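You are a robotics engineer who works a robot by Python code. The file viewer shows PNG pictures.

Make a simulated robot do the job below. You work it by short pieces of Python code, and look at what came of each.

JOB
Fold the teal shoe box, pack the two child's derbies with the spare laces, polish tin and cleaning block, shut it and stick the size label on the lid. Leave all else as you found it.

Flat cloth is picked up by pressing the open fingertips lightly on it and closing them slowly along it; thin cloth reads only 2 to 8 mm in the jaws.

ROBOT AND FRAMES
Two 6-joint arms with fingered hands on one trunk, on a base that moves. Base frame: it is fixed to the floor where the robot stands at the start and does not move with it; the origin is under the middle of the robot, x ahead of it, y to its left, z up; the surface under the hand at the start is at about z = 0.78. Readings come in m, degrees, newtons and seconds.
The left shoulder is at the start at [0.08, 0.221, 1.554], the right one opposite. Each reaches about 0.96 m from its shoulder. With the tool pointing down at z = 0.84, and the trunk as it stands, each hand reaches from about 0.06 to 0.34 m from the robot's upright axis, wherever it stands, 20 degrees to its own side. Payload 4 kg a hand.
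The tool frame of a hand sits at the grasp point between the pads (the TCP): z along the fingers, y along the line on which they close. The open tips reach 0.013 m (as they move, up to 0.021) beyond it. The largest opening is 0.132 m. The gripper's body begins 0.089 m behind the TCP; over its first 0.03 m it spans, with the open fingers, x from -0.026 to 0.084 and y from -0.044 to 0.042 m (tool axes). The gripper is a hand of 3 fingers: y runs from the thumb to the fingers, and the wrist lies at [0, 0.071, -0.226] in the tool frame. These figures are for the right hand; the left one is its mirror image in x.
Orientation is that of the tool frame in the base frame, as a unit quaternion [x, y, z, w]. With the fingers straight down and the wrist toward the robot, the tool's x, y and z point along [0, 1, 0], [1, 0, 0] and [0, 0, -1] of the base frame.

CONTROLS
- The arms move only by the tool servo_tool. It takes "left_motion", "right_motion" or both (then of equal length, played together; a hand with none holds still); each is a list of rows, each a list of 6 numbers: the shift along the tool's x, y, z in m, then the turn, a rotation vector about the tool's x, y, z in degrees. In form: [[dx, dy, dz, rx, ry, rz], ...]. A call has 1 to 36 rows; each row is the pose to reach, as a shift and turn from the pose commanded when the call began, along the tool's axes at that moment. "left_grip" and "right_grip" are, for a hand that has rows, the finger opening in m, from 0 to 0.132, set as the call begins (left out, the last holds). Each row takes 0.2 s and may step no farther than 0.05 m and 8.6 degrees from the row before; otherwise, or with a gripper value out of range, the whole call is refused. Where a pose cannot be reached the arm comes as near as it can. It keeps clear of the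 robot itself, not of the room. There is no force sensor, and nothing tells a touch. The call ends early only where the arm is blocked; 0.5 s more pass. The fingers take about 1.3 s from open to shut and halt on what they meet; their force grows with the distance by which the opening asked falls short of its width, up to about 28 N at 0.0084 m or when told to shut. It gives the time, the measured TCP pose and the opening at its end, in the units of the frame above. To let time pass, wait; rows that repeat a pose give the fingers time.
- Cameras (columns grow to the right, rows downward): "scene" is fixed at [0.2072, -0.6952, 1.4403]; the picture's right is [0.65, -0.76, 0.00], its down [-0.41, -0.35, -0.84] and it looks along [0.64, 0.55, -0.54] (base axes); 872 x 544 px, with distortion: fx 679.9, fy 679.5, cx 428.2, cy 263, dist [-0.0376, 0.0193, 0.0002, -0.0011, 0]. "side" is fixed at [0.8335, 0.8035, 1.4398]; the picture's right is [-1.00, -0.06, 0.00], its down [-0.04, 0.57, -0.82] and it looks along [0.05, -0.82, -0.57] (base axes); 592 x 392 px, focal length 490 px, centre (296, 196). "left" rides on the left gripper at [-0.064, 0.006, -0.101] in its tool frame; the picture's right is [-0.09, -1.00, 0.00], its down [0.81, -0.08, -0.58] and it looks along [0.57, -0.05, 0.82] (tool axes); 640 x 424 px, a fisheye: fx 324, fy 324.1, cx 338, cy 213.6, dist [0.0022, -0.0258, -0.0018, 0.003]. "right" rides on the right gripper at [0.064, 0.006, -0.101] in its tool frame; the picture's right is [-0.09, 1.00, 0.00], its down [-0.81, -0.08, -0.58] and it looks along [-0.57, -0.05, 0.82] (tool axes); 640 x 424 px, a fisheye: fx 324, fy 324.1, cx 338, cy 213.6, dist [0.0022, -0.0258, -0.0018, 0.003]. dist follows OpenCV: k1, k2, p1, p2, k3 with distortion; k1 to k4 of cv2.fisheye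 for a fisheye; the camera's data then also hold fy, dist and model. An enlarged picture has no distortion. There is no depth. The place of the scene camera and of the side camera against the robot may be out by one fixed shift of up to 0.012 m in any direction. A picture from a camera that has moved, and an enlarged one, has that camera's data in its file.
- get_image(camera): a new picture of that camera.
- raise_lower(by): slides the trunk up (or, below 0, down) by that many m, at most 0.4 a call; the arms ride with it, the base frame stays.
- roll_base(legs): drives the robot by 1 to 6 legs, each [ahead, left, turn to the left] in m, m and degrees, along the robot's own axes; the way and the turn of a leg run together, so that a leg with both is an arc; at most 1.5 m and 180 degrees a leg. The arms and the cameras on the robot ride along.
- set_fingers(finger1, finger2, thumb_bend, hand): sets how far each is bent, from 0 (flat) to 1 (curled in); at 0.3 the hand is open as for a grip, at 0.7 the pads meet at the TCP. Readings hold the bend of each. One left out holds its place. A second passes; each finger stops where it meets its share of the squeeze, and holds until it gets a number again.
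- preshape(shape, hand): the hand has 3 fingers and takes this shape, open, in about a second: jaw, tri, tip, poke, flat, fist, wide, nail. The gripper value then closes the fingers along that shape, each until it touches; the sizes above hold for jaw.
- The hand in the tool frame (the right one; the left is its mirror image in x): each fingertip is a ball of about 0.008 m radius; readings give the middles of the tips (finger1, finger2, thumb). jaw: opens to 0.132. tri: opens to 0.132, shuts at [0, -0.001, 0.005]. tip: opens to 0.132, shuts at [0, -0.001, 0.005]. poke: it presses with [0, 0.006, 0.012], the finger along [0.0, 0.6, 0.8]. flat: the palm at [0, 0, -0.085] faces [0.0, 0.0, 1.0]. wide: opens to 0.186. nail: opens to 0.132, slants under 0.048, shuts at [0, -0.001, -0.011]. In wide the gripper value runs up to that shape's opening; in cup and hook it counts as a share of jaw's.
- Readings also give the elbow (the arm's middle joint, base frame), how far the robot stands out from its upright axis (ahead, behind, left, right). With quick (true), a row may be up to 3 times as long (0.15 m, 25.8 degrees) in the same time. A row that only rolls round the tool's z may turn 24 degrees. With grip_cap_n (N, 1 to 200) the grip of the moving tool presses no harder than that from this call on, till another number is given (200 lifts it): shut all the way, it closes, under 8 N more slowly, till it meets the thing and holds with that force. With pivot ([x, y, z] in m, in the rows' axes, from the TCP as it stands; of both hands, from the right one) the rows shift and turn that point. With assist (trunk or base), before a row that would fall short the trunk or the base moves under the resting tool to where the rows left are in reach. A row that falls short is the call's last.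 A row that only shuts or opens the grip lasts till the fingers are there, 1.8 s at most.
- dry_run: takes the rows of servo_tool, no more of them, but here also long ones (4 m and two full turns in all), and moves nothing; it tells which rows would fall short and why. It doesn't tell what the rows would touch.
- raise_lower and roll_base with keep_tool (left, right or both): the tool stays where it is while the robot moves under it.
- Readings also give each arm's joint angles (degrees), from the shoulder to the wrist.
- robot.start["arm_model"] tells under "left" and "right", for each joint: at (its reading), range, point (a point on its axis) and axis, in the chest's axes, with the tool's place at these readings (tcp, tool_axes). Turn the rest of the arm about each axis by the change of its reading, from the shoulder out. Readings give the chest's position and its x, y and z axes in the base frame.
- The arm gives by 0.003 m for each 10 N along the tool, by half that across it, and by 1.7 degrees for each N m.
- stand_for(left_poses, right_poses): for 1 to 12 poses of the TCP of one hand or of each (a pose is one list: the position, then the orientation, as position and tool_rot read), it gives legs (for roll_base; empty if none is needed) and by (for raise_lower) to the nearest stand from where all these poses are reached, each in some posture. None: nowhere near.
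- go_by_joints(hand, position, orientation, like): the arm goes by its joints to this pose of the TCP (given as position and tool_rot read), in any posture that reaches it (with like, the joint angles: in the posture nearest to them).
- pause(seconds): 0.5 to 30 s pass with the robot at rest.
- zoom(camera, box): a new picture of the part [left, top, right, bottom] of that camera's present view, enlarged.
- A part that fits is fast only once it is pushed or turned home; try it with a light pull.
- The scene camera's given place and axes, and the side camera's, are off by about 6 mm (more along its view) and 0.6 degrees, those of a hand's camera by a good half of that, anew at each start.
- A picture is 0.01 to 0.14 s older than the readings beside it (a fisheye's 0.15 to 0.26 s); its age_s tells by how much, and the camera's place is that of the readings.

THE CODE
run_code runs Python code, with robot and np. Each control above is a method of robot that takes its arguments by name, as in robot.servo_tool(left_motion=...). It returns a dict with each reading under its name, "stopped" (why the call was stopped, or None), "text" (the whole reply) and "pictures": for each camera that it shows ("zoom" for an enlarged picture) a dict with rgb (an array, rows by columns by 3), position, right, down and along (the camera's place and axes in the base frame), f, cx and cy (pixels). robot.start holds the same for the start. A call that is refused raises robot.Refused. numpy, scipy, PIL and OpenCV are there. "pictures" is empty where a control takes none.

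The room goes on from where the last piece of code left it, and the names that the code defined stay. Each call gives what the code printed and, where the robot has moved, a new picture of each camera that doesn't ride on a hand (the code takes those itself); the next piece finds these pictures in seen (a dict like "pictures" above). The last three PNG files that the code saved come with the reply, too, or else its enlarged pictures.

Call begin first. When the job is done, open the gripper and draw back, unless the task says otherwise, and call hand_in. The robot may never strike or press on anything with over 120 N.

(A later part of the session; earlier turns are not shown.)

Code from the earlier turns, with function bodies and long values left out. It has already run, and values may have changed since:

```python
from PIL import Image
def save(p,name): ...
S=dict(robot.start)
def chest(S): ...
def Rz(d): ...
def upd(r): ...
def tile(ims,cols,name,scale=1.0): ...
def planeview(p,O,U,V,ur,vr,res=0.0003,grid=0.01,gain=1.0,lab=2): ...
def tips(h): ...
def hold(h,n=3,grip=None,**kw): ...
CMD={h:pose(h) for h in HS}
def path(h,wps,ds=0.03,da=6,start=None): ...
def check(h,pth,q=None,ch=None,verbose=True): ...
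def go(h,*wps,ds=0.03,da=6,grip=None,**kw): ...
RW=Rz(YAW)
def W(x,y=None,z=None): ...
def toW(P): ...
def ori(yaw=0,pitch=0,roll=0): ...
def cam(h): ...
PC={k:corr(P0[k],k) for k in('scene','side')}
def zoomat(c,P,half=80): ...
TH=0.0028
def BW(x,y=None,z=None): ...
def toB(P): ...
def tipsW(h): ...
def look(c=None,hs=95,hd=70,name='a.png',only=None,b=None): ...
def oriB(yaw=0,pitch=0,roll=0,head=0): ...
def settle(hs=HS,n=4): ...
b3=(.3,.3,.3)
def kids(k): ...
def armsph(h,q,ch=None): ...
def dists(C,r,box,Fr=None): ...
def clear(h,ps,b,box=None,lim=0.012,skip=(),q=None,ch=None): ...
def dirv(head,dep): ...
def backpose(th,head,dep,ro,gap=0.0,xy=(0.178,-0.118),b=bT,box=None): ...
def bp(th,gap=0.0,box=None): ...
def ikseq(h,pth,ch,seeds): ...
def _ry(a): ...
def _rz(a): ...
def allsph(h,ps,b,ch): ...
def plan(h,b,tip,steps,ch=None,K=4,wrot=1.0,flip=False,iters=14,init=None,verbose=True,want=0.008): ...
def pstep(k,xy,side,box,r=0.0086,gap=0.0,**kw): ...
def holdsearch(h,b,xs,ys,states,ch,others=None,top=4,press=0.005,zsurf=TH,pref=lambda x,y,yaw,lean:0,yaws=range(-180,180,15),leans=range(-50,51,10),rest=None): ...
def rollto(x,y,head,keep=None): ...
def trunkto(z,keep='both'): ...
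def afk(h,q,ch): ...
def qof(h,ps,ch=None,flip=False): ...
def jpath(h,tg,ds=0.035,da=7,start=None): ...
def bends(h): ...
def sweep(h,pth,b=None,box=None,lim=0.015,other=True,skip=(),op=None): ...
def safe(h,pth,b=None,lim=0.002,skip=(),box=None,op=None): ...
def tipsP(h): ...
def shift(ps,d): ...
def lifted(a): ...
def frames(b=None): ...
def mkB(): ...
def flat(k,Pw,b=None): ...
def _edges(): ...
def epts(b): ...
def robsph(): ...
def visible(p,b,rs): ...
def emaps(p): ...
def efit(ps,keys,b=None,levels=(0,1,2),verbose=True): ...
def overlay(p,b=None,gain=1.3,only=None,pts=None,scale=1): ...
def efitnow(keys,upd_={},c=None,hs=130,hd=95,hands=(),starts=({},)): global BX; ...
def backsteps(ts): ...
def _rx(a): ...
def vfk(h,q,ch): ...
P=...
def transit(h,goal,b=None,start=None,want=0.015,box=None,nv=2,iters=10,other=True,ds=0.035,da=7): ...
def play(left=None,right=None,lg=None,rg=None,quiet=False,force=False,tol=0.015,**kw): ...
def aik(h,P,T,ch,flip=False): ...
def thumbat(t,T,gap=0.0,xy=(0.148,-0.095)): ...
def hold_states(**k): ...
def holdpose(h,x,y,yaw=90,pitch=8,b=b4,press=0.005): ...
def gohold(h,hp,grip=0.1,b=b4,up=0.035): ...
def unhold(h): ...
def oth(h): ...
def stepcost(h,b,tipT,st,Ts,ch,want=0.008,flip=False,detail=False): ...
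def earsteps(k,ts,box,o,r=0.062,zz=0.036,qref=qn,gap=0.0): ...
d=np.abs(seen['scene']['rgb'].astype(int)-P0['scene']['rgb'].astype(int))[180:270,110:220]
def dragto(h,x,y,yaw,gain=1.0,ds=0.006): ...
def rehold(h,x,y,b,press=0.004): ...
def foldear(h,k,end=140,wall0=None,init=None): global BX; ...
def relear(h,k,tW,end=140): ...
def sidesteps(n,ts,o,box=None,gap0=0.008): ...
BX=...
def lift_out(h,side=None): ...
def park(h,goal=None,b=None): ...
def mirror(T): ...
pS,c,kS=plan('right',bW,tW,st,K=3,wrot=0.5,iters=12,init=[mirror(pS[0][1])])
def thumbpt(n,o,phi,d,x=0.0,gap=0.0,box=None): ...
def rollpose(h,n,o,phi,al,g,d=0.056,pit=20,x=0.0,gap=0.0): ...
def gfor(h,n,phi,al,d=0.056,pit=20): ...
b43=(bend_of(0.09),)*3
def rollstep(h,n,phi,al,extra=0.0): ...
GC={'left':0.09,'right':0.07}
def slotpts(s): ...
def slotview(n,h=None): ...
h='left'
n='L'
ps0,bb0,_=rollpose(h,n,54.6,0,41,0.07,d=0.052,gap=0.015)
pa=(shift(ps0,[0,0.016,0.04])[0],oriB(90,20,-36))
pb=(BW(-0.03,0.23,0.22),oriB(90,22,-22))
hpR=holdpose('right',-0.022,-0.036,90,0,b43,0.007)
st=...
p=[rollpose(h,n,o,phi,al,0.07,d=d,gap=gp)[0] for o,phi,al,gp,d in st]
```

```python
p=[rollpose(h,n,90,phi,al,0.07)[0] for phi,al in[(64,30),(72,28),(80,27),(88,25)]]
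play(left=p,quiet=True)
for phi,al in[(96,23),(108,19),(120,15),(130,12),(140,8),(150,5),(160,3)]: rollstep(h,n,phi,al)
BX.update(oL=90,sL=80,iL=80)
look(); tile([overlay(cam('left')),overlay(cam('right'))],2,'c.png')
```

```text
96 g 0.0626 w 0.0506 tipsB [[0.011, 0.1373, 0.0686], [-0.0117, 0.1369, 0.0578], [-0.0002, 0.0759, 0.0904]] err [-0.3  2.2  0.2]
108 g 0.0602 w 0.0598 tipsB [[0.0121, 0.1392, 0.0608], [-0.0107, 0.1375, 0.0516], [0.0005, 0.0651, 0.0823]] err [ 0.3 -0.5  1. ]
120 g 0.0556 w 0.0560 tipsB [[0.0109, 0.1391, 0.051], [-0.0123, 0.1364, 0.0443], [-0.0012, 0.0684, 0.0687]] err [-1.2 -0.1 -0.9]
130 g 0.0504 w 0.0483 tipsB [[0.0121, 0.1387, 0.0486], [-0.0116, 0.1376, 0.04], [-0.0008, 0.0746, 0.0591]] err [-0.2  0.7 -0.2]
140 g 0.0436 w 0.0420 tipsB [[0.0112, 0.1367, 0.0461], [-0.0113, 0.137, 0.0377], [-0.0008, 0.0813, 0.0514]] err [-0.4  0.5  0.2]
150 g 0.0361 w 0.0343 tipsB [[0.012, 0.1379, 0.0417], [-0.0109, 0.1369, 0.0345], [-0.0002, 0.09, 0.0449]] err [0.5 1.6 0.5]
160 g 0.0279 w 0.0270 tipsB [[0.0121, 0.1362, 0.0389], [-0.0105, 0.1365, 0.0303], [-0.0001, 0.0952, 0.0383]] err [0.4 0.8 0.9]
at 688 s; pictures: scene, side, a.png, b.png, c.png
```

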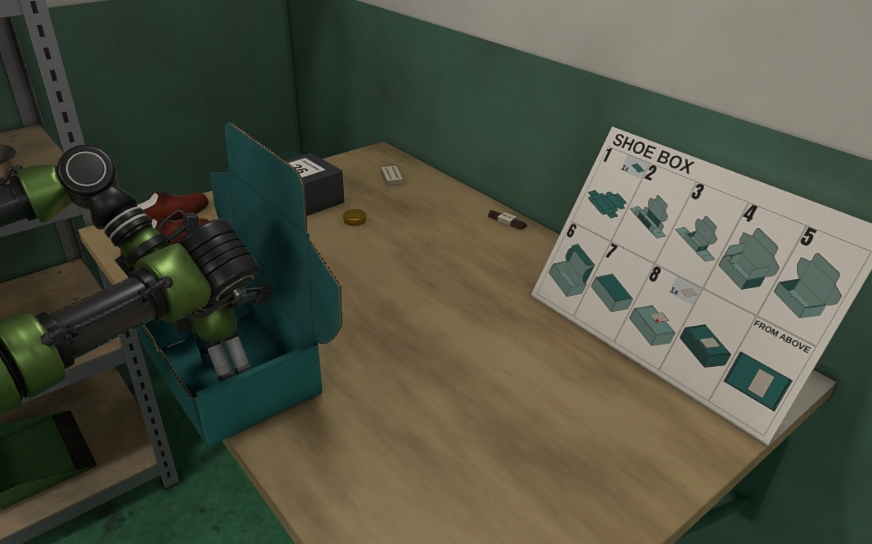

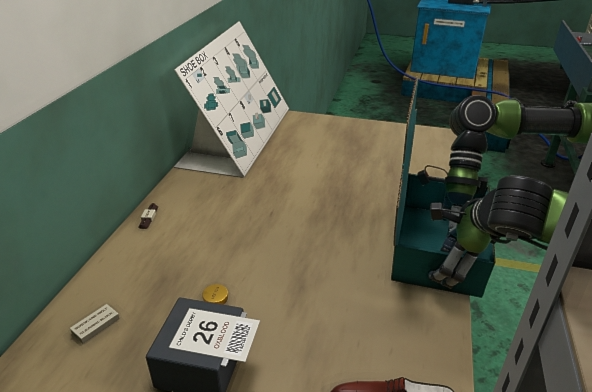

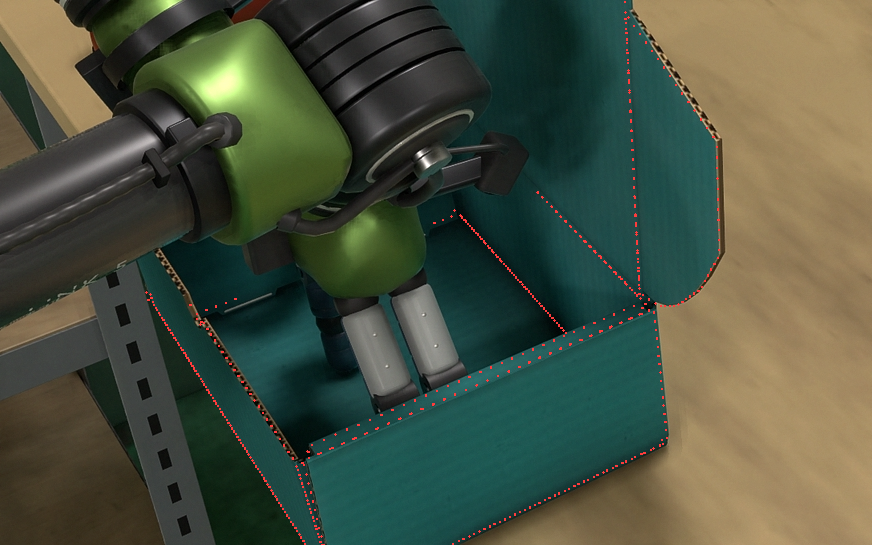

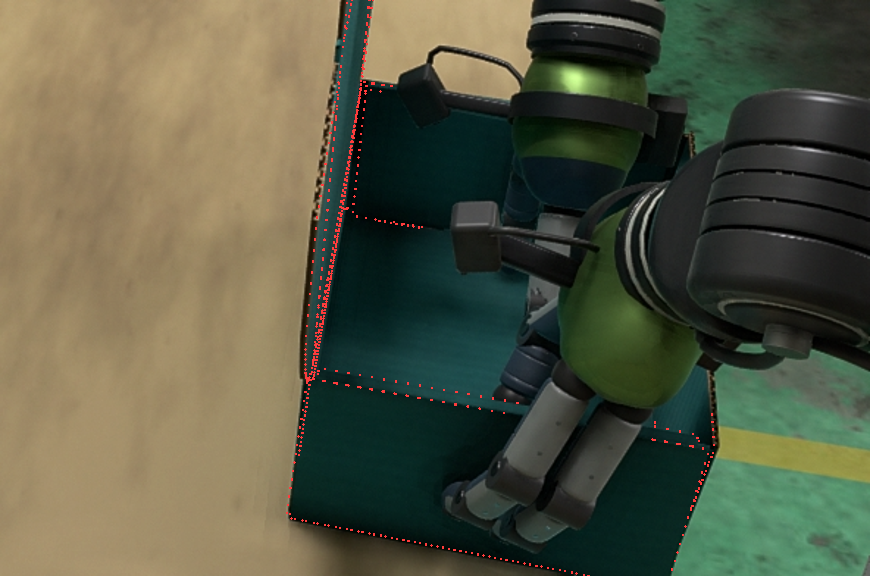

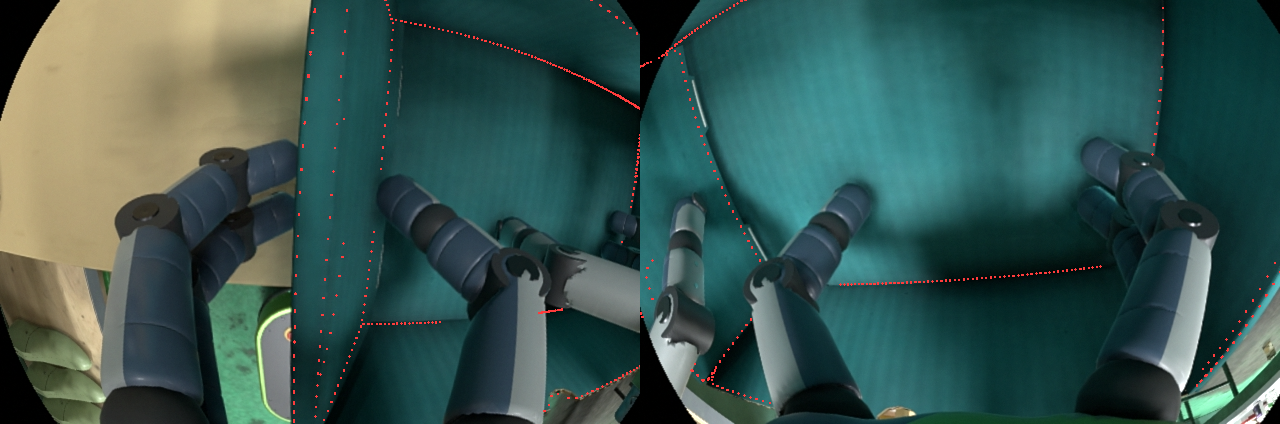

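```python
for phi,al in[(168,2),(174,1),(180,0)]: rollstep(h,n,phi,al)
hold(h,5,0.004); GC[h]=0.004; print(S[h+'_width'],toB(tipsP(h)))
O=BW(0,0,TH); U=BW(1,0,TH)-O; V=BW(0,1,TH)-O
def lslots():
    return [planeview(cam('right'),O,U,-V,(-0.09,0.09),(-0.145,-0.09),res=0.0002,grid=0.01,gain=1.8),planeview(zoomat('scene',BW(0.0,0.12,0.01),46),O,U,-V,(-0.09,0.09),(-0.145,-0.09),res=0.0002,grid=0.01,gain=3.5)]
i1=lslots()
hold(h,4,0.022); hold(h,4,0.05); GC[h]=0.05; print(S[h+'_width'],toB(tipsP(h)))
tile(i1+lslots(),1,'a.png'); BX.update(oL=90,sL=90,iL=88.5,eFL=90,eBL=90)
```

```text
168 g 0.0208 w 0.0240 tipsB [[0.0127, 0.1363, 0.0368], [-0.0098, 0.1372, 0.0276], [0.0002, 0.0999, 0.0349]] err [1.  0.3 1. ]
174 g 0.0151 w 0.0238 tipsB [[0.0129, 0.1369, 0.0351], [-0.01, 0.1381, 0.0269], [0.0011, 0.1052, 0.0335]] err [1.4 0.5 1. ]
180 g 0.0093 w 0.0233 tipsB [[0.0114, 0.1362, 0.0365], [-0.011, 0.137, 0.0274], [-0.0003, 0.1056, 0.0331]] err [ 0.2 -2.2  2.5]
0.0237 [[ 0.0122  0.1369  0.0356]
 [-0.0102  0.137   0.0268]
 [-0.0004  0.1068  0.0334]]
0.0496 [[ 0.0115  0.1588  0.0335]
 [-0.0108  0.157   0.0247]
 [ 0.0002  0.0896  0.0303]]
at 698 s; pictures: scene, side, a.png
```

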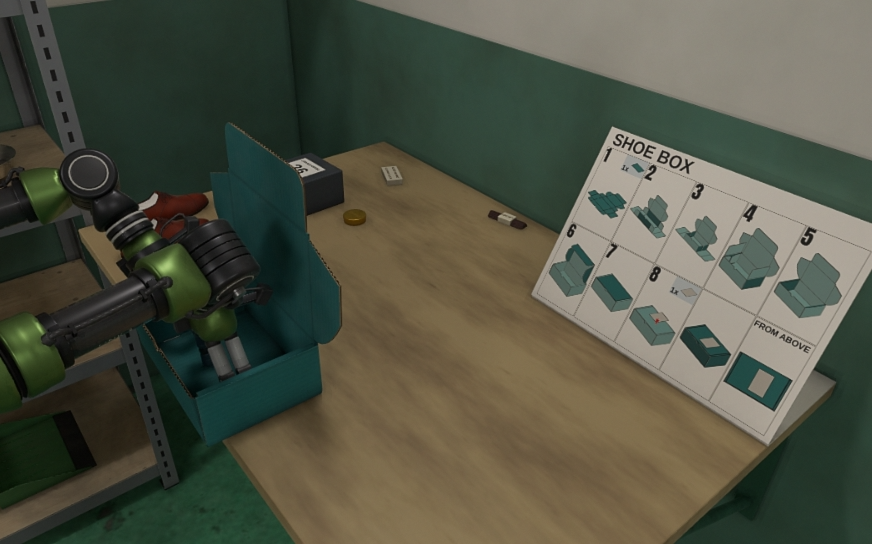

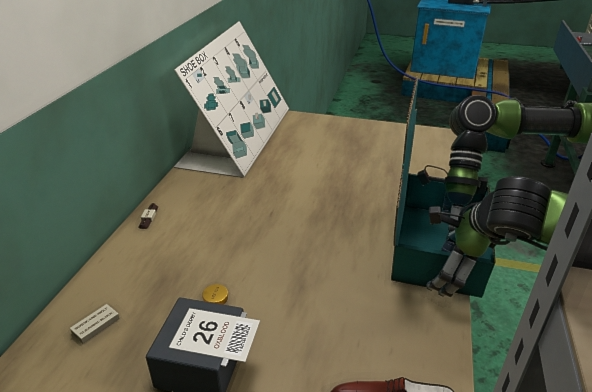

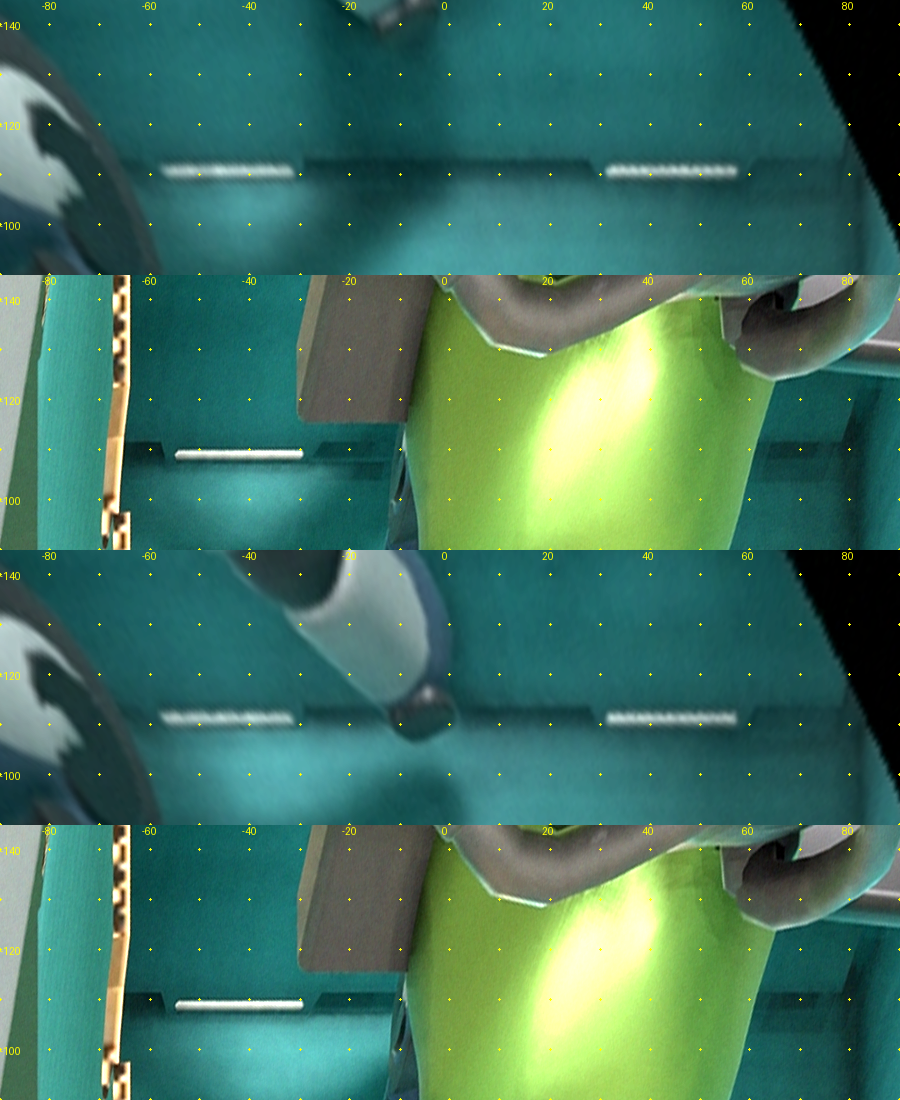

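```python
T=oriB(90,12,0); ps=(BW(0.0,0.1235,0.0225),T); print(clear(h,ps,bends(h),None,0.015))
go(h,ps,ds=0.008); hold(h,6,0.0); print(S[h+'_width'],toB(tipsP(h)).round(4))
i1=lslots()[:1]
go(h,shift(CMD[h],[0,0.0,0.003]),ds=0.0015); print(S[h+'_width'],toB(tipsP(h)).round(4))
tile(i1+lslots(),1,'a.png')
```

```text
{'table': (7, 'f2.3tip'), 'base': (7, 'th.3tip')}
left at [-0.0008  0.1225  0.0233] err mm [-0.8 -1.   0.8] deg 0.2 w 0.0497
0.0139 [[ 0.0126  0.1353  0.0186]
 [-0.0108  0.1357  0.0131]
 [ 0.0005  0.1137  0.0193]]
left at [-0.0012  0.1243  0.0225] err mm [-1.2  0.8 -3. ] deg 0.0 w 0.0134
0.0134 [[ 0.0113  0.1345  0.0211]
 [-0.0122  0.1349  0.0157]
 [-0.0008  0.1129  0.0219]]
at 702 s; pictures: scene, side, a.png
```

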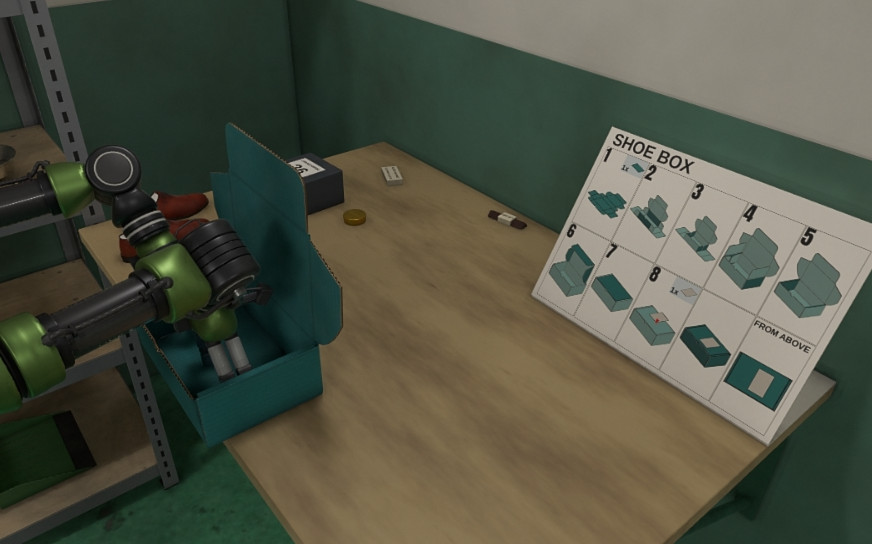

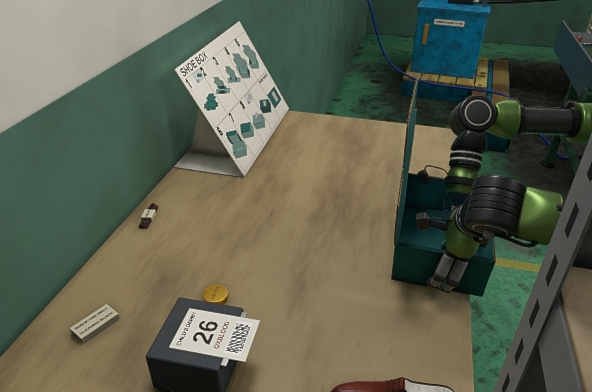

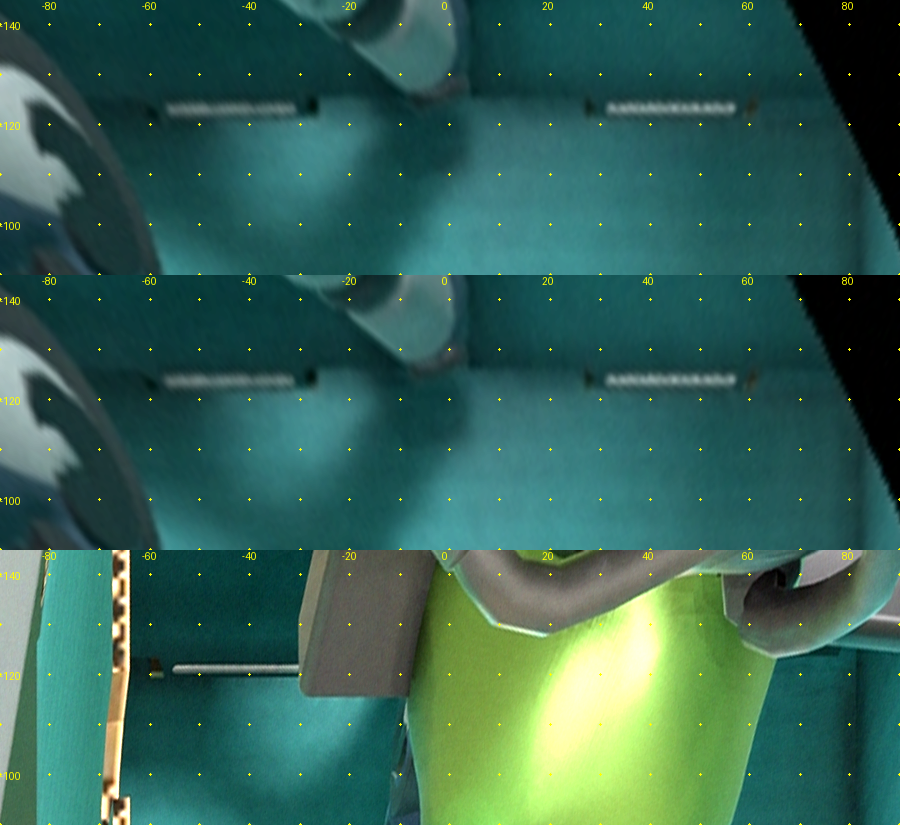

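```python
go(h,shift(CMD[h],[0,0.0,-0.005]),ds=0.002); hold(h,4,0.022); hold(h,4,0.045); GC[h]=0.045
print(S[h+'_width'],toB(tipsP(h)).round(4))
i1=lslots()
lift_out('right')
park('right',(W(-0.16,-0.42,0.20),ori(-85,35)))
z=zoomat('scene',BW(0.0,0.12,0.01),46)
tile(i1+[planeview(z,O,U,-V,(-0.09,0.09),(-0.145,-0.09),res=0.0002,grid=0.01,gain=3.5),planeview(zoomat('side',BW(0.0,-0.12,0.01),33),O,-U,V,(-0.09,0.09),(-0.145,-0.09),res=0.0002,grid=0.01,gain=3)],1,'c.png')
efitnow(['x','y','yaw','F','B','lid'])
```

```text
left at [-0.0001  0.1239  0.0216] err mm [-0.1  0.4  1.1] deg 0.3 w 0.0132
0.0442 [[ 0.013   0.1532  0.0169]
 [-0.0103  0.1536  0.0126]
 [ 0.0016  0.0927  0.0152]]
sweep right n 3 mg 24 {}
sweep right n 12 mg 3 {}
right at [-0.0449 -0.4091  0.2005] err mm [-0.  -1.1  0.5] deg 0.5 w 0.0906
efit {'x': -0.1088, 'y': -0.016, 'yaw': -0.9, 'F': 88.2, 'B': 90.0, 'lid': -2.5} score 291
at 712 s; pictures: scene, side, c.png, a.png, b.png
```

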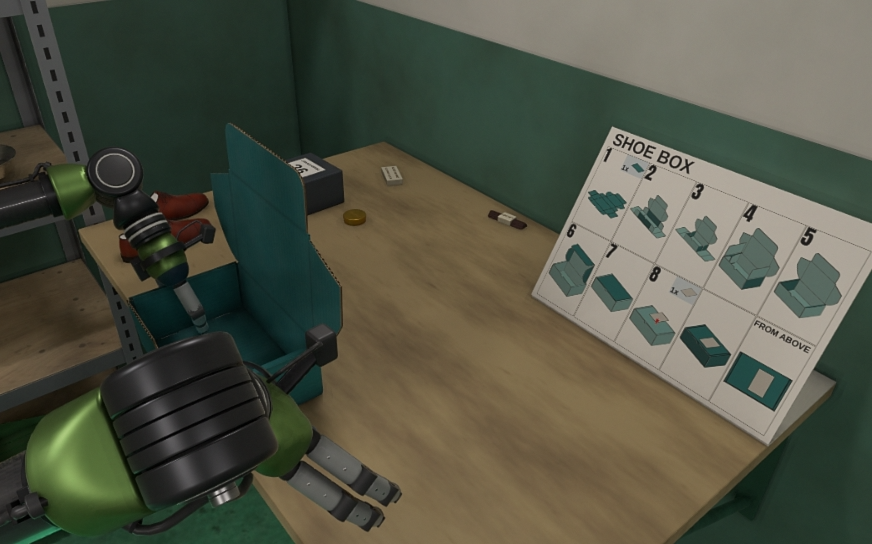

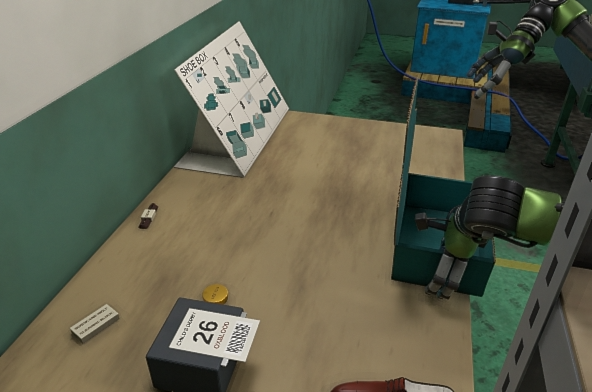

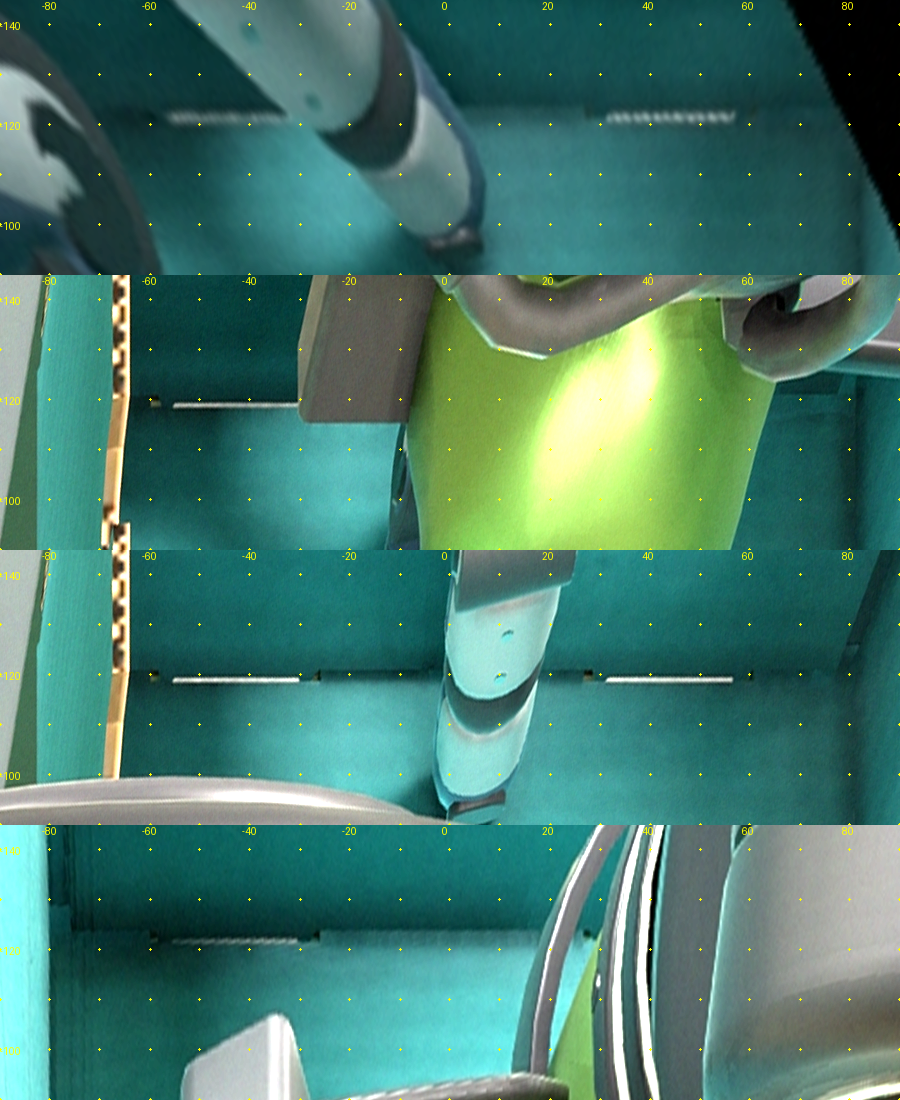

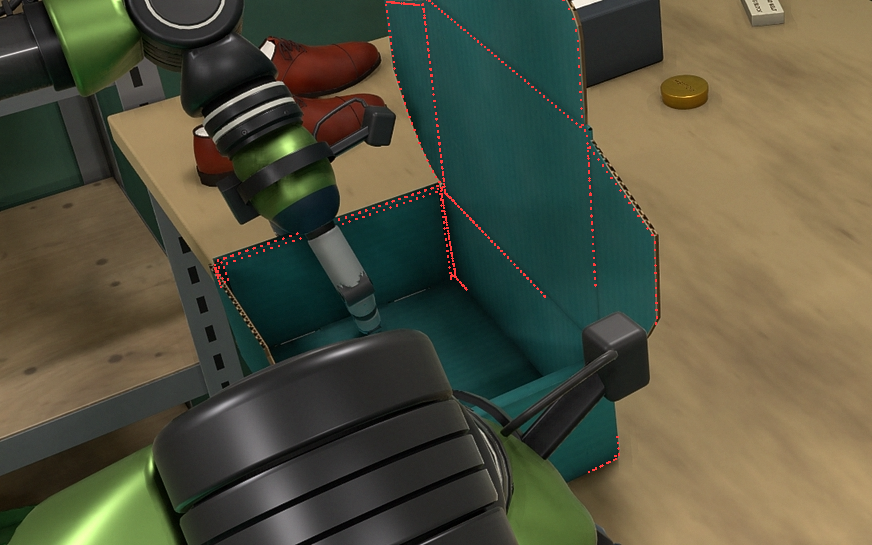

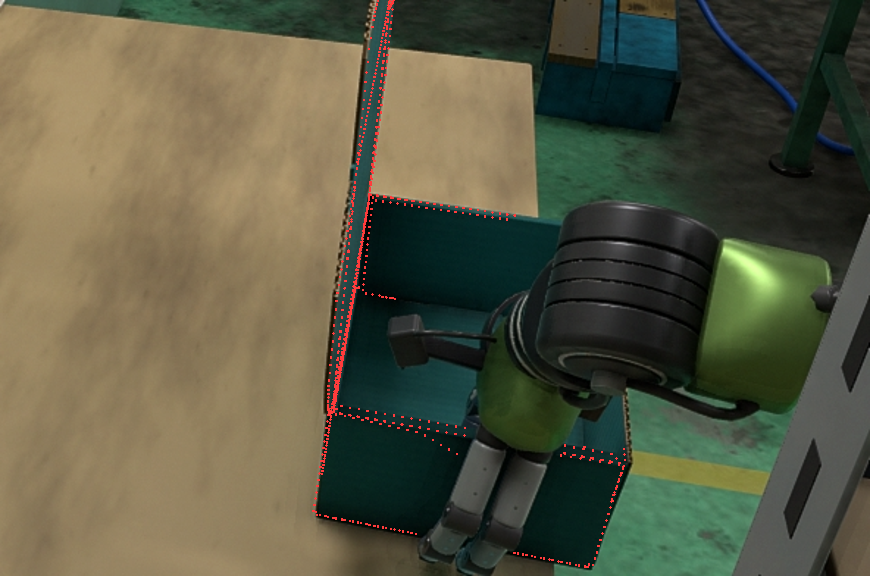

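```python
BX.update(x=-0.1088,y=-0.013,yaw=-0.8)
for g_ in [(W(-0.36,-0.36,0.06),ori(-85,20)),(W(-0.36,-0.38,0.10),ori(-85,35)),(W(-0.40,-0.40,0.02),ori(-85,10))]: print(qof('right',g_))
park('right',(W(-0.36,-0.36,0.06),ori(-85,20)))
hold('left',6,0.003,grip_cap_n=14); print(S['left_width'])
tg=dict(x=-0.058,y=-0.11,yaw=0.0)
c=W(BX['x'],BX['y'],0); d=W(tg['x'],tg['y'],0)-c; P,T=CMD['left']; dy=tg['yaw']-BX['yaw']
p=[(c+d*t+Rz(dy*t)@(P-c)+[0,0,0.001],Rz(dy*t)@T) for t in np.linspace(0,1,16)[1:]]
check('left',p); play(left=p); BX.update(tg)
hold('left',5,0.05,grip_cap_n=200); GC['left']=0.05
T=CMD['left'][1]; p=path('left',[(CMD['left'][0]-T[:,2]*0.105,T)],ds=0.02); safe('left',p); play(left=p)
park('left',(W(-0.12,0.27,0.18),ori(90,25)))
efitnow(['x','y','yaw','F','B','lid'])
```

```text
(array([  43.4932,  -10.127 ,    0.    ,  114.9926,   43.7559, -117.4528,   51.6686]), np.float64(-2.452775785022908))
(array([  53.4768,  -13.01  ,    0.    ,  119.9473,   51.9268, -116.8333,   40.1112]), np.float64(-3.184426698134587))
(array([  48.6459,   -6.4743,    0.    ,  106.3373,   35.7533, -123.2201,   47.3526]), np.float64(-8.220148710723109))
Traceback (most recent call last):
  File "code115", line 3, in <module>
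    park('right',(W(-0.36,-0.36,0.06),ori(-85,20)))
    ~~~~^^^^^^^^^^^^^^^^^^^^^^^^^^^^^^^^^^^^^^^^^^^
  File "code93", line 7, in park
    goal=goal or (BW(-0.12,SG[h]*0.30,0.17),oriB(SG[h]*85,35)); p=transit(h,goal,b,iters=14); safe(h,p,b); play(**{h:p})
                                                                  ~~~~~~~^^^^^^^^^^^^^^^^^^^
  File "code58", line 14, in transit
    if m<0: raise Halt('goal out of reach %s'%qb.round())
            ^^^^^^^^^^^^^^^^^^^^^^^^^^^^^^^^^^^^^^^^^^^^^
Halt: goal out of reach [  43.  -10.    0.  115.   44. -117.   52.]
at 712 s; pictures: none, as the robot has not moved
```

```python
ch=chest(S)
print(S['right_joint angles'],S['right_elbow'],toW(S['right_elbow']),S['stands out'],S['trunk travel left (down, up)'])
for q in [[45,10,0,70,60,-70,60],[50,15,0,90,60,-70,60],[55,20,0,100,70,-60,70],[30,15,0,40,60,-70,60],[40,20,0,60,80,-50,80],[20,20,0,20,80,-50,80]]:
    P,T=vfk('right',np.array([q],float),ch); A=allsph('right',(P[0],T[0]),b43,ch)
    print(q,toW(P[0]).round(3),(RW.T@T[0][:,2]).round(2),(RW.T@T[0][:,1]).round(2),'elbow?',toW(A[-6:,:3]).round(2).tolist(),clear('right',(P[0],T[0]),b43,None,0.05))
```

```text
[36.9, 17.0, 0.0, 103.2, 54.0, -112.4, 62.0] [0.1097, -0.1918, 1.0315] [-0.5407 -0.3047  0.2515] [0.699, 0.29, 0.298, 0.562] [-0.631, 0.209]
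[45, 10, 0, 70, 60, -70, 60] [-0.201 -0.493 -0.041] [ 0.47 -0.11 -0.87] [-0.6  -0.77 -0.23] elbow? [[-0.59, -0.29, 0.24], [-0.56, -0.31, 0.19], [-0.51, -0.37, 0.18], [-0.46, -0.42, 0.17], [-0.4, -0.47, 0.15], [-0.62, -0.25, 0.42]] {'table': (-9, 'th.3tip')}
[50, 15, 0, 90, 60, -70, 60] [-0.155 -0.614  0.172] [ 0.68 -0.4  -0.61] [-0.61 -0.78 -0.16] elbow? [[-0.57, -0.32, 0.25], [-0.54, -0.36, 0.22], [-0.49, -0.41, 0.24], [-0.45, -0.47, 0.26], [-0.4, -0.52, 0.28], [-0.62, -0.27, 0.42]] {}
[55, 20, 0, 100, 70, -60, 70] [-0.162 -0.681  0.345] [ 0.77 -0.53 -0.37] [-0.64 -0.64 -0.43] elbow? [[-0.56, -0.35, 0.26], [-0.53, -0.4, 0.25], [-0.49, -0.45, 0.29], [-0.46, -0.5, 0.32], [-0.42, -0.55, 0.36], [-0.61, -0.29, 0.43]] {}
[30, 15, 0, 40, 60, -70, 60] [-0.255 -0.303 -0.182] [ 0.13  0.21 -0.97] [-0.48 -0.84 -0.25] elbow? [[-0.54, -0.28, 0.25], [-0.53, -0.29, 0.19], [-0.48, -0.32, 0.15], [-0.43, -0.35, 0.1], [-0.37, -0.38, 0.06], [-0.6, -0.25, 0.42]] {'table': (25, 'cam')}
[40, 20, 0, 60, 80, -50, 80] [-0.089 -0.506  0.023] [ 0.6   0.03 -0.8 ] [-0.77 -0.28 -0.58] elbow? [[-0.53, -0.32, 0.26], [-0.51, -0.34, 0.21], [-0.45, -0.39, 0.2], [-0.39, -0.44, 0.19], [-0.33, -0.48, 0.18], [-0.6, -0.27, 0.43]] {'table': (-9, 'f2.2')}
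[20, 20, 0, 20, 80, -50, 80] [-0.27  -0.207 -0.218] [-0.03  0.43 -0.9 ] [-0.88 -0.43 -0.18] elbow? [[-0.51, -0.27, 0.26], [-0.51, -0.27, 0.2], [-0.46, -0.29, 0.14], [-0.42, -0.3, 0.09], [-0.37, -0.32, 0.03], [-0.58, -0.25, 0.43]] {'table': (38, 'th.1')}
at 712 s; pictures: none, as the robot has not moved
```

```python
rng=np.random.default_rng(1)
Q=np.c_[rng.uniform(20,90,4000),rng.uniform(-10,50,4000),np.zeros(4000),rng.uniform(50,130,4000),rng.uniform(20,100,4000),rng.uniform(-95,-30,4000),rng.uniform(20,130,4000)]
P,T=vfk('right',Q,ch); res=[]
camW=toW(PC['scene']['position'])
tgts=np.array([[x,y,z] for x in(-0.15,0.03) for y in(-0.26,0.03) for z in(0,0.1)]+[[0.03,-0.3,0.25],[0.03,-0.11,0.3]])
for q,p_,t_ in zip(Q,P,T):
    pw=toW(p_)
    if pw[2]<0.1 or pw[2]>0.6: continue
    A=allsph('right',(p_,t_),b43,ch); C=toW(A[:,:3]); r=A[:,3]
    if (C[:,2]-r).min()<0.09: continue
    dd=tgts-camW; dd/=np.linalg.norm(dd,axis=1)[:,None]; v=C-camW; dist=np.linalg.norm(np.cross(v[:,None],dd[None]),axis=2)-r[:,None]
    res.append((dist.min(),np.linalg.norm(v,axis=1).min(),q.round(),pw.round(2),(C[:,0]+r).max().round(2)))
res.sort(key=lambda r:-r[0])
for r in res[:12]: print(r)
print(camW)
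```

```text
(np.float64(0.3546078963991706), np.float64(0.47738456980512683), array([ 90.,   3.,   0.,  97.,  39., -37.,  59.]), array([-0.65, -0.84,  0.16]), np.float64(-0.57))
(np.float64(0.35427881923842797), np.float64(0.48256863424469965), array([ 89.,   5.,   0.,  92.,  23., -36.,  44.]), array([-0.67, -0.86,  0.17]), np.float64(-0.58))
(np.float64(0.3522041943860433), np.float64(0.47490445273770143), array([ 87.,  11.,   0.,  76.,  84., -40.,  21.]), array([-0.54, -0.88,  0.14]), np.float64(-0.48))
(np.float64(0.34985284540168254), np.float64(0.4361051699735745), array([ 89.,  18.,   0.,  78.,  70., -55.,  39.]), array([-0.53, -0.91,  0.17]), np.float64(-0.47))
(np.float64(0.34954677486078034), np.float64(0.47330797860853), array([ 90.,   7.,   0.,  93.,  65., -36.,  99.]), array([-0.56, -0.84,  0.16]), np.float64(-0.52))
(np.float64(0.34883430586540737), np.float64(0.46345019431193607), array([ 89.,  17.,   0.,  77.,  91., -33.,  82.]), array([-0.53, -0.9 ,  0.17]), np.float64(-0.49))
(np.float64(0.3464822194600689), np.float64(0.42899848722222966), array([ 89.,  10.,   0.,  90.,  48., -32.,  21.]), array([-0.62, -0.9 ,  0.24]), np.float64(-0.55))
(np.float64(0.3396008734431191), np.float64(0.43565599771015207), array([ 88.,  25.,   0.,  72.,  80., -35.,  47.]), array([-0.57, -0.97,  0.22]), np.float64(-0.51))
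(np.float64(0.3372706513470343), np.float64(0.4537536231960677), array([ 86.,  13.,   0.,  82.,  66., -45.,  52.]), array([-0.53, -0.88,  0.14]), np.float64(-0.46))
(np.float64(0.3325917953818272), np.float64(0.4348294876012746), array([ 86.,  16.,   0.,  79.,  92., -38.,  46.]), array([-0.52, -0.91,  0.2 ]), np.float64(-0.47))
(np.float64(0.33174723767570286), np.float64(0.41560545411258853), array([ 90.,  34.,   0.,  59.,  85., -66.,  94.]), array([-0.45, -0.89,  0.19]), np.float64(-0.41))
(np.float64(0.32815287355969747), np.float64(0.477653243308556), array([ 87.,   3.,   0., 101.,  31., -55.,  85.]), array([-0.61, -0.79,  0.12]), np.float64(-0.54))
[-0.3466 -0.7753  0.6567]
at 712 s; pictures: none, as the robot has not moved
```

```python
N=12000
Q=np.c_[rng.uniform(-20,80,N),rng.uniform(-15,90,N),np.zeros(N),rng.uniform(40,135,N),rng.uniform(0,130,N),rng.uniform(-95,-25,N),rng.uniform(20,130,N)]
P,T=vfk('right',Q,ch); res=[]
for q,p_,t_ in zip(Q,P,T):
    pw=toW(p_)
    if pw[2]<0.1 or pw[2]>0.7 or pw[1]<-0.62 or pw[1]>-0.2: continue
    A=allsph('right',(p_,t_),b43,ch); C=toW(A[:,:3]); r=A[:,3]
    if (C[:,2]-r).min()<0.09 or (C[:,1]-r).min()<-0.66: continue
    v=C-camW; dist=np.linalg.norm(np.cross(v[:,None],dd[None]),axis=2)-r[:,None]
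    res.append((round(dist.min(),3),q.round(),pw.round(2),(RW.T@t_[:,2]).round(2),(C[:,0]+r).max().round(2)))
res.sort(key=lambda r:-r[0])
for r in res[:12]: print(r)
```

```text
(np.float64(0.269), array([ 78., -13.,   0., 130.,  15., -93.,  88.]), array([-0.61, -0.59,  0.14]), array([-0.32, -0.48, -0.82]), np.float64(-0.53))
(np.float64(0.178), array([ 80., -12.,   0., 117.,  68., -92.,  46.]), array([-0.41, -0.57,  0.15]), array([ 0.65, -0.47, -0.59]), np.float64(-0.36))
(np.float64(0.165), array([ 65.,  -5.,   0., 116.,  40., -79.,  94.]), array([-0.4 , -0.6 ,  0.12]), array([ 0.2 , -0.42, -0.88]), np.float64(-0.34))
(np.float64(0.163), array([ 52., -15.,   0., 135.,  20., -88., 129.]), array([-0.45, -0.47,  0.14]), array([-0.08, -0.23, -0.97]), np.float64(-0.38))
(np.float64(0.161), array([ -1.,  74.,   0.,  59.,   2., -74.,  71.]), array([ 0.19, -0.27,  0.65]), array([ 0.8 , -0.56, -0.23]), np.float64(0.22))
(np.float64(0.161), array([  7.,  83.,   0.,  57.,   6., -86.,  99.]), array([ 0.13, -0.36,  0.69]), array([ 0.55, -0.61, -0.57]), np.float64(0.17))
(np.float64(0.156), array([ 10.,  85.,   0.,  52.,  53., -84., 122.]), array([ 0.11, -0.21,  0.68]), array([ 0.54,  0.22, -0.81]), np.float64(0.14))
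(np.float64(0.155), array([ 75., -13.,   0., 113.,  82., -57., 114.]), array([-0.37, -0.56,  0.16]), array([ 0.76, -0.12, -0.64]), np.float64(-0.33))
(np.float64(0.151), array([ 62., -10.,   0., 129.,  33., -86.,  90.]), array([-0.42, -0.56,  0.16]), array([ 0.16, -0.52, -0.84]), np.float64(-0.36))
(np.float64(0.15), array([  4.,  76.,   0.,  70.,  20., -89., 100.]), array([ 0.12, -0.27,  0.67]), array([ 0.71, -0.36, -0.6 ]), np.float64(0.16))
(np.float64(0.15), array([ -2.,  71.,   0.,  74.,   9., -93., 123.]), array([ 0.08, -0.22,  0.59]), array([ 0.47, -0.39, -0.79]), np.float64(0.13))
(np.float64(0.147), array([  7.,  81.,   0.,  56.,  47., -79.,  90.]), array([ 0.17, -0.22,  0.69]), array([ 0.83,  0.02, -0.56]), np.float64(0.18))
at 712 s; pictures: none, as the robot has not moved
```

```python
QPARK=np.array([58,-3,0,122,38,-80,95.])
def parkq(h,q=QPARK):
    P,T=vfk(h,np.array([q],float),chest(S)); park(h,(P[0],T[0]))
parkq('right')
hold('left',6,0.003,grip_cap_n=14); print(S['left_width'])
tg=dict(x=-0.058,y=-0.11,yaw=0.0)
c=W(BX['x'],BX['y'],0); d=W(tg['x'],tg['y'],0)-c; P,T=CMD['left']; dy=tg['yaw']-BX['yaw']
p=[(c+d*t+Rz(dy*t)@(P-c)+[0,0,0.001],Rz(dy*t)@T) for t in np.linspace(0,1,16)[1:]]
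check('left',p); play(left=p); BX.update(tg)
hold('left',5,0.05,grip_cap_n=200); GC['left']=0.05
T=CMD['left'][1]; p=path('left',[(CMD['left'][0]-T[:,2]*0.105,T)],ds=0.02); safe('left',p); play(left=p)
park('left',(W(-0.10,0.30,0.18),ori(90,25)))
efitnow(['x','y','yaw','F','B','lid'])
```

```text
sweep right n 12 mg 6 {}
right at [-0.2334 -0.5744  0.1718] err mm [ 3.  -1.5 -0.3] deg 0.6 w 0.0906
0.0077
check left n 15 margin 35@0 err 0.0002 maxstep 2 [-15.  34.   0.  51.  39. -68.  90.]
left at [0.0485 0.0271 0.0221] err mm [-1.8 -0.3  0.6] deg 0.3 w 0.0071
sweep left n 6 mg 31 {}
left at [-0.0222  0.1248  0.1237] err mm [-0.2  1.1 -0.5] deg 0.3 w 0.0497
sweep left n 9 mg 13 {}
left at [-0.0393  0.4099  0.179 ] err mm [ 2.7 -0.1 -1. ] deg 0.2 w 0.05
efit {'x': -0.0603, 'y': -0.1108, 'yaw': -1.1, 'F': 87.7, 'B': 90.0, 'lid': -2.5} score 518
at 728 s; pictures: scene, side, a.png, b.png
```

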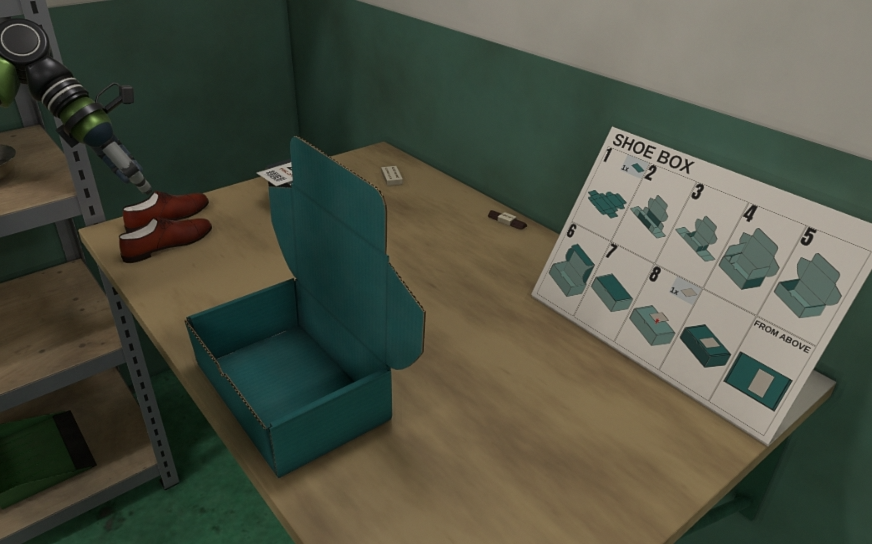

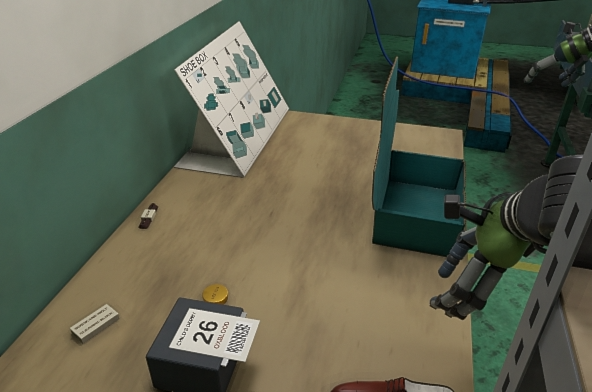

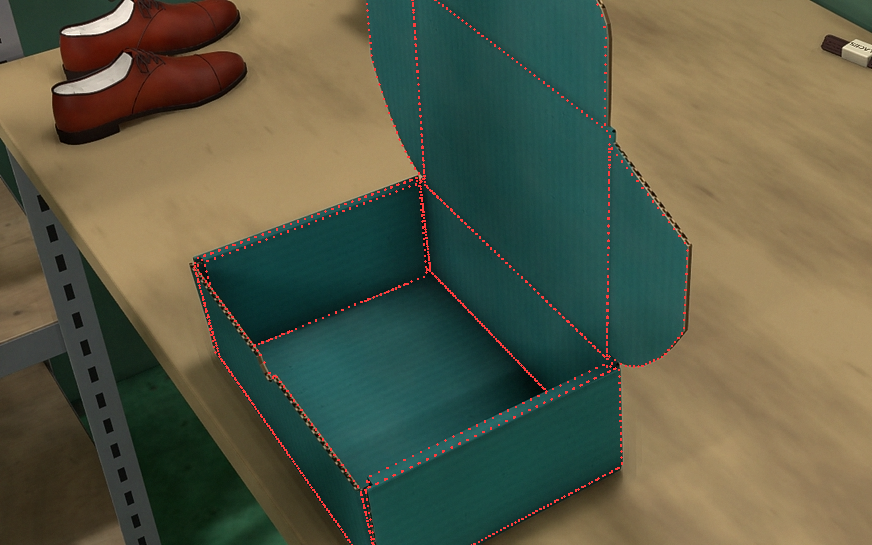

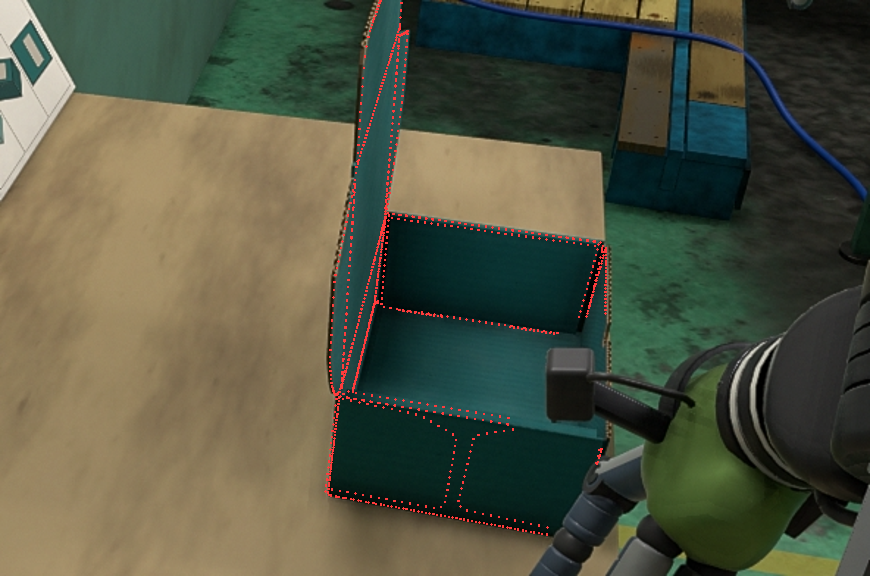

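```python
h='left'
CAMT={'left':np.array([-0.064,0.006,-0.101]),'right':np.array([0.064,0.006,-0.101])}
def campose(h,Cw,T): return (W(Cw)-T@CAMT[h],T)
hold(h,3,0.132); GC[h]=0.132
views=[((-0.05,0.375,0.255),ori(90,33,5)),((0.0,0.43,0.265),ori(90,30,18)),((-0.03,0.27,0.215),ori(90,30,35))]
SH=[]
for Cw,T in views:
    ps=campose(h,np.array(Cw),T); print(toW(ps[0]).round(3),qof(h,ps),clear(h,ps,b3,None,0.04,q=qof(h,ps)[0]))
    p=transit(h,ps,b3); safe(h,p,b3,lim=0.012); play(left=p,quiet=True); upd(robot.pause(seconds=0.5)); SH.append(cam(h))
tile([Image.fromarray(np.asarray(p['rgb']).astype(np.uint8)) for p in SH],2,'a.png')
zs=zoomat('scene',W(-0.03,0.43,0.03),46); save(zs,'b.png')
```

```text
[-0.049  0.379  0.135] (array([ 22.0712,  25.923 ,   0.    ,  78.7383,  44.5501, -91.4535,  60.2402]), np.float64(23.5465313873585)) {}
sweep left n 4 mg 15 {}
[-0.005  0.461  0.15 ] (array([ 23.0969,  37.5845,   0.    ,  63.8232,  31.839 , -89.0723,  54.054 ]), np.float64(25.927706517888822)) {'shelf': (25, 'wrist')}
sweep left n 3 mg 24 {}
[-0.035  0.334  0.114] (array([  5.2734,  22.9472,   0.    ,  81.0551,  10.8127, -82.3927,  65.9967]), np.float64(32.607284623901535)) {}
sweep left n 6 mg 27 {}
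at 736 s; pictures: scene, side, a.png, b.png
```

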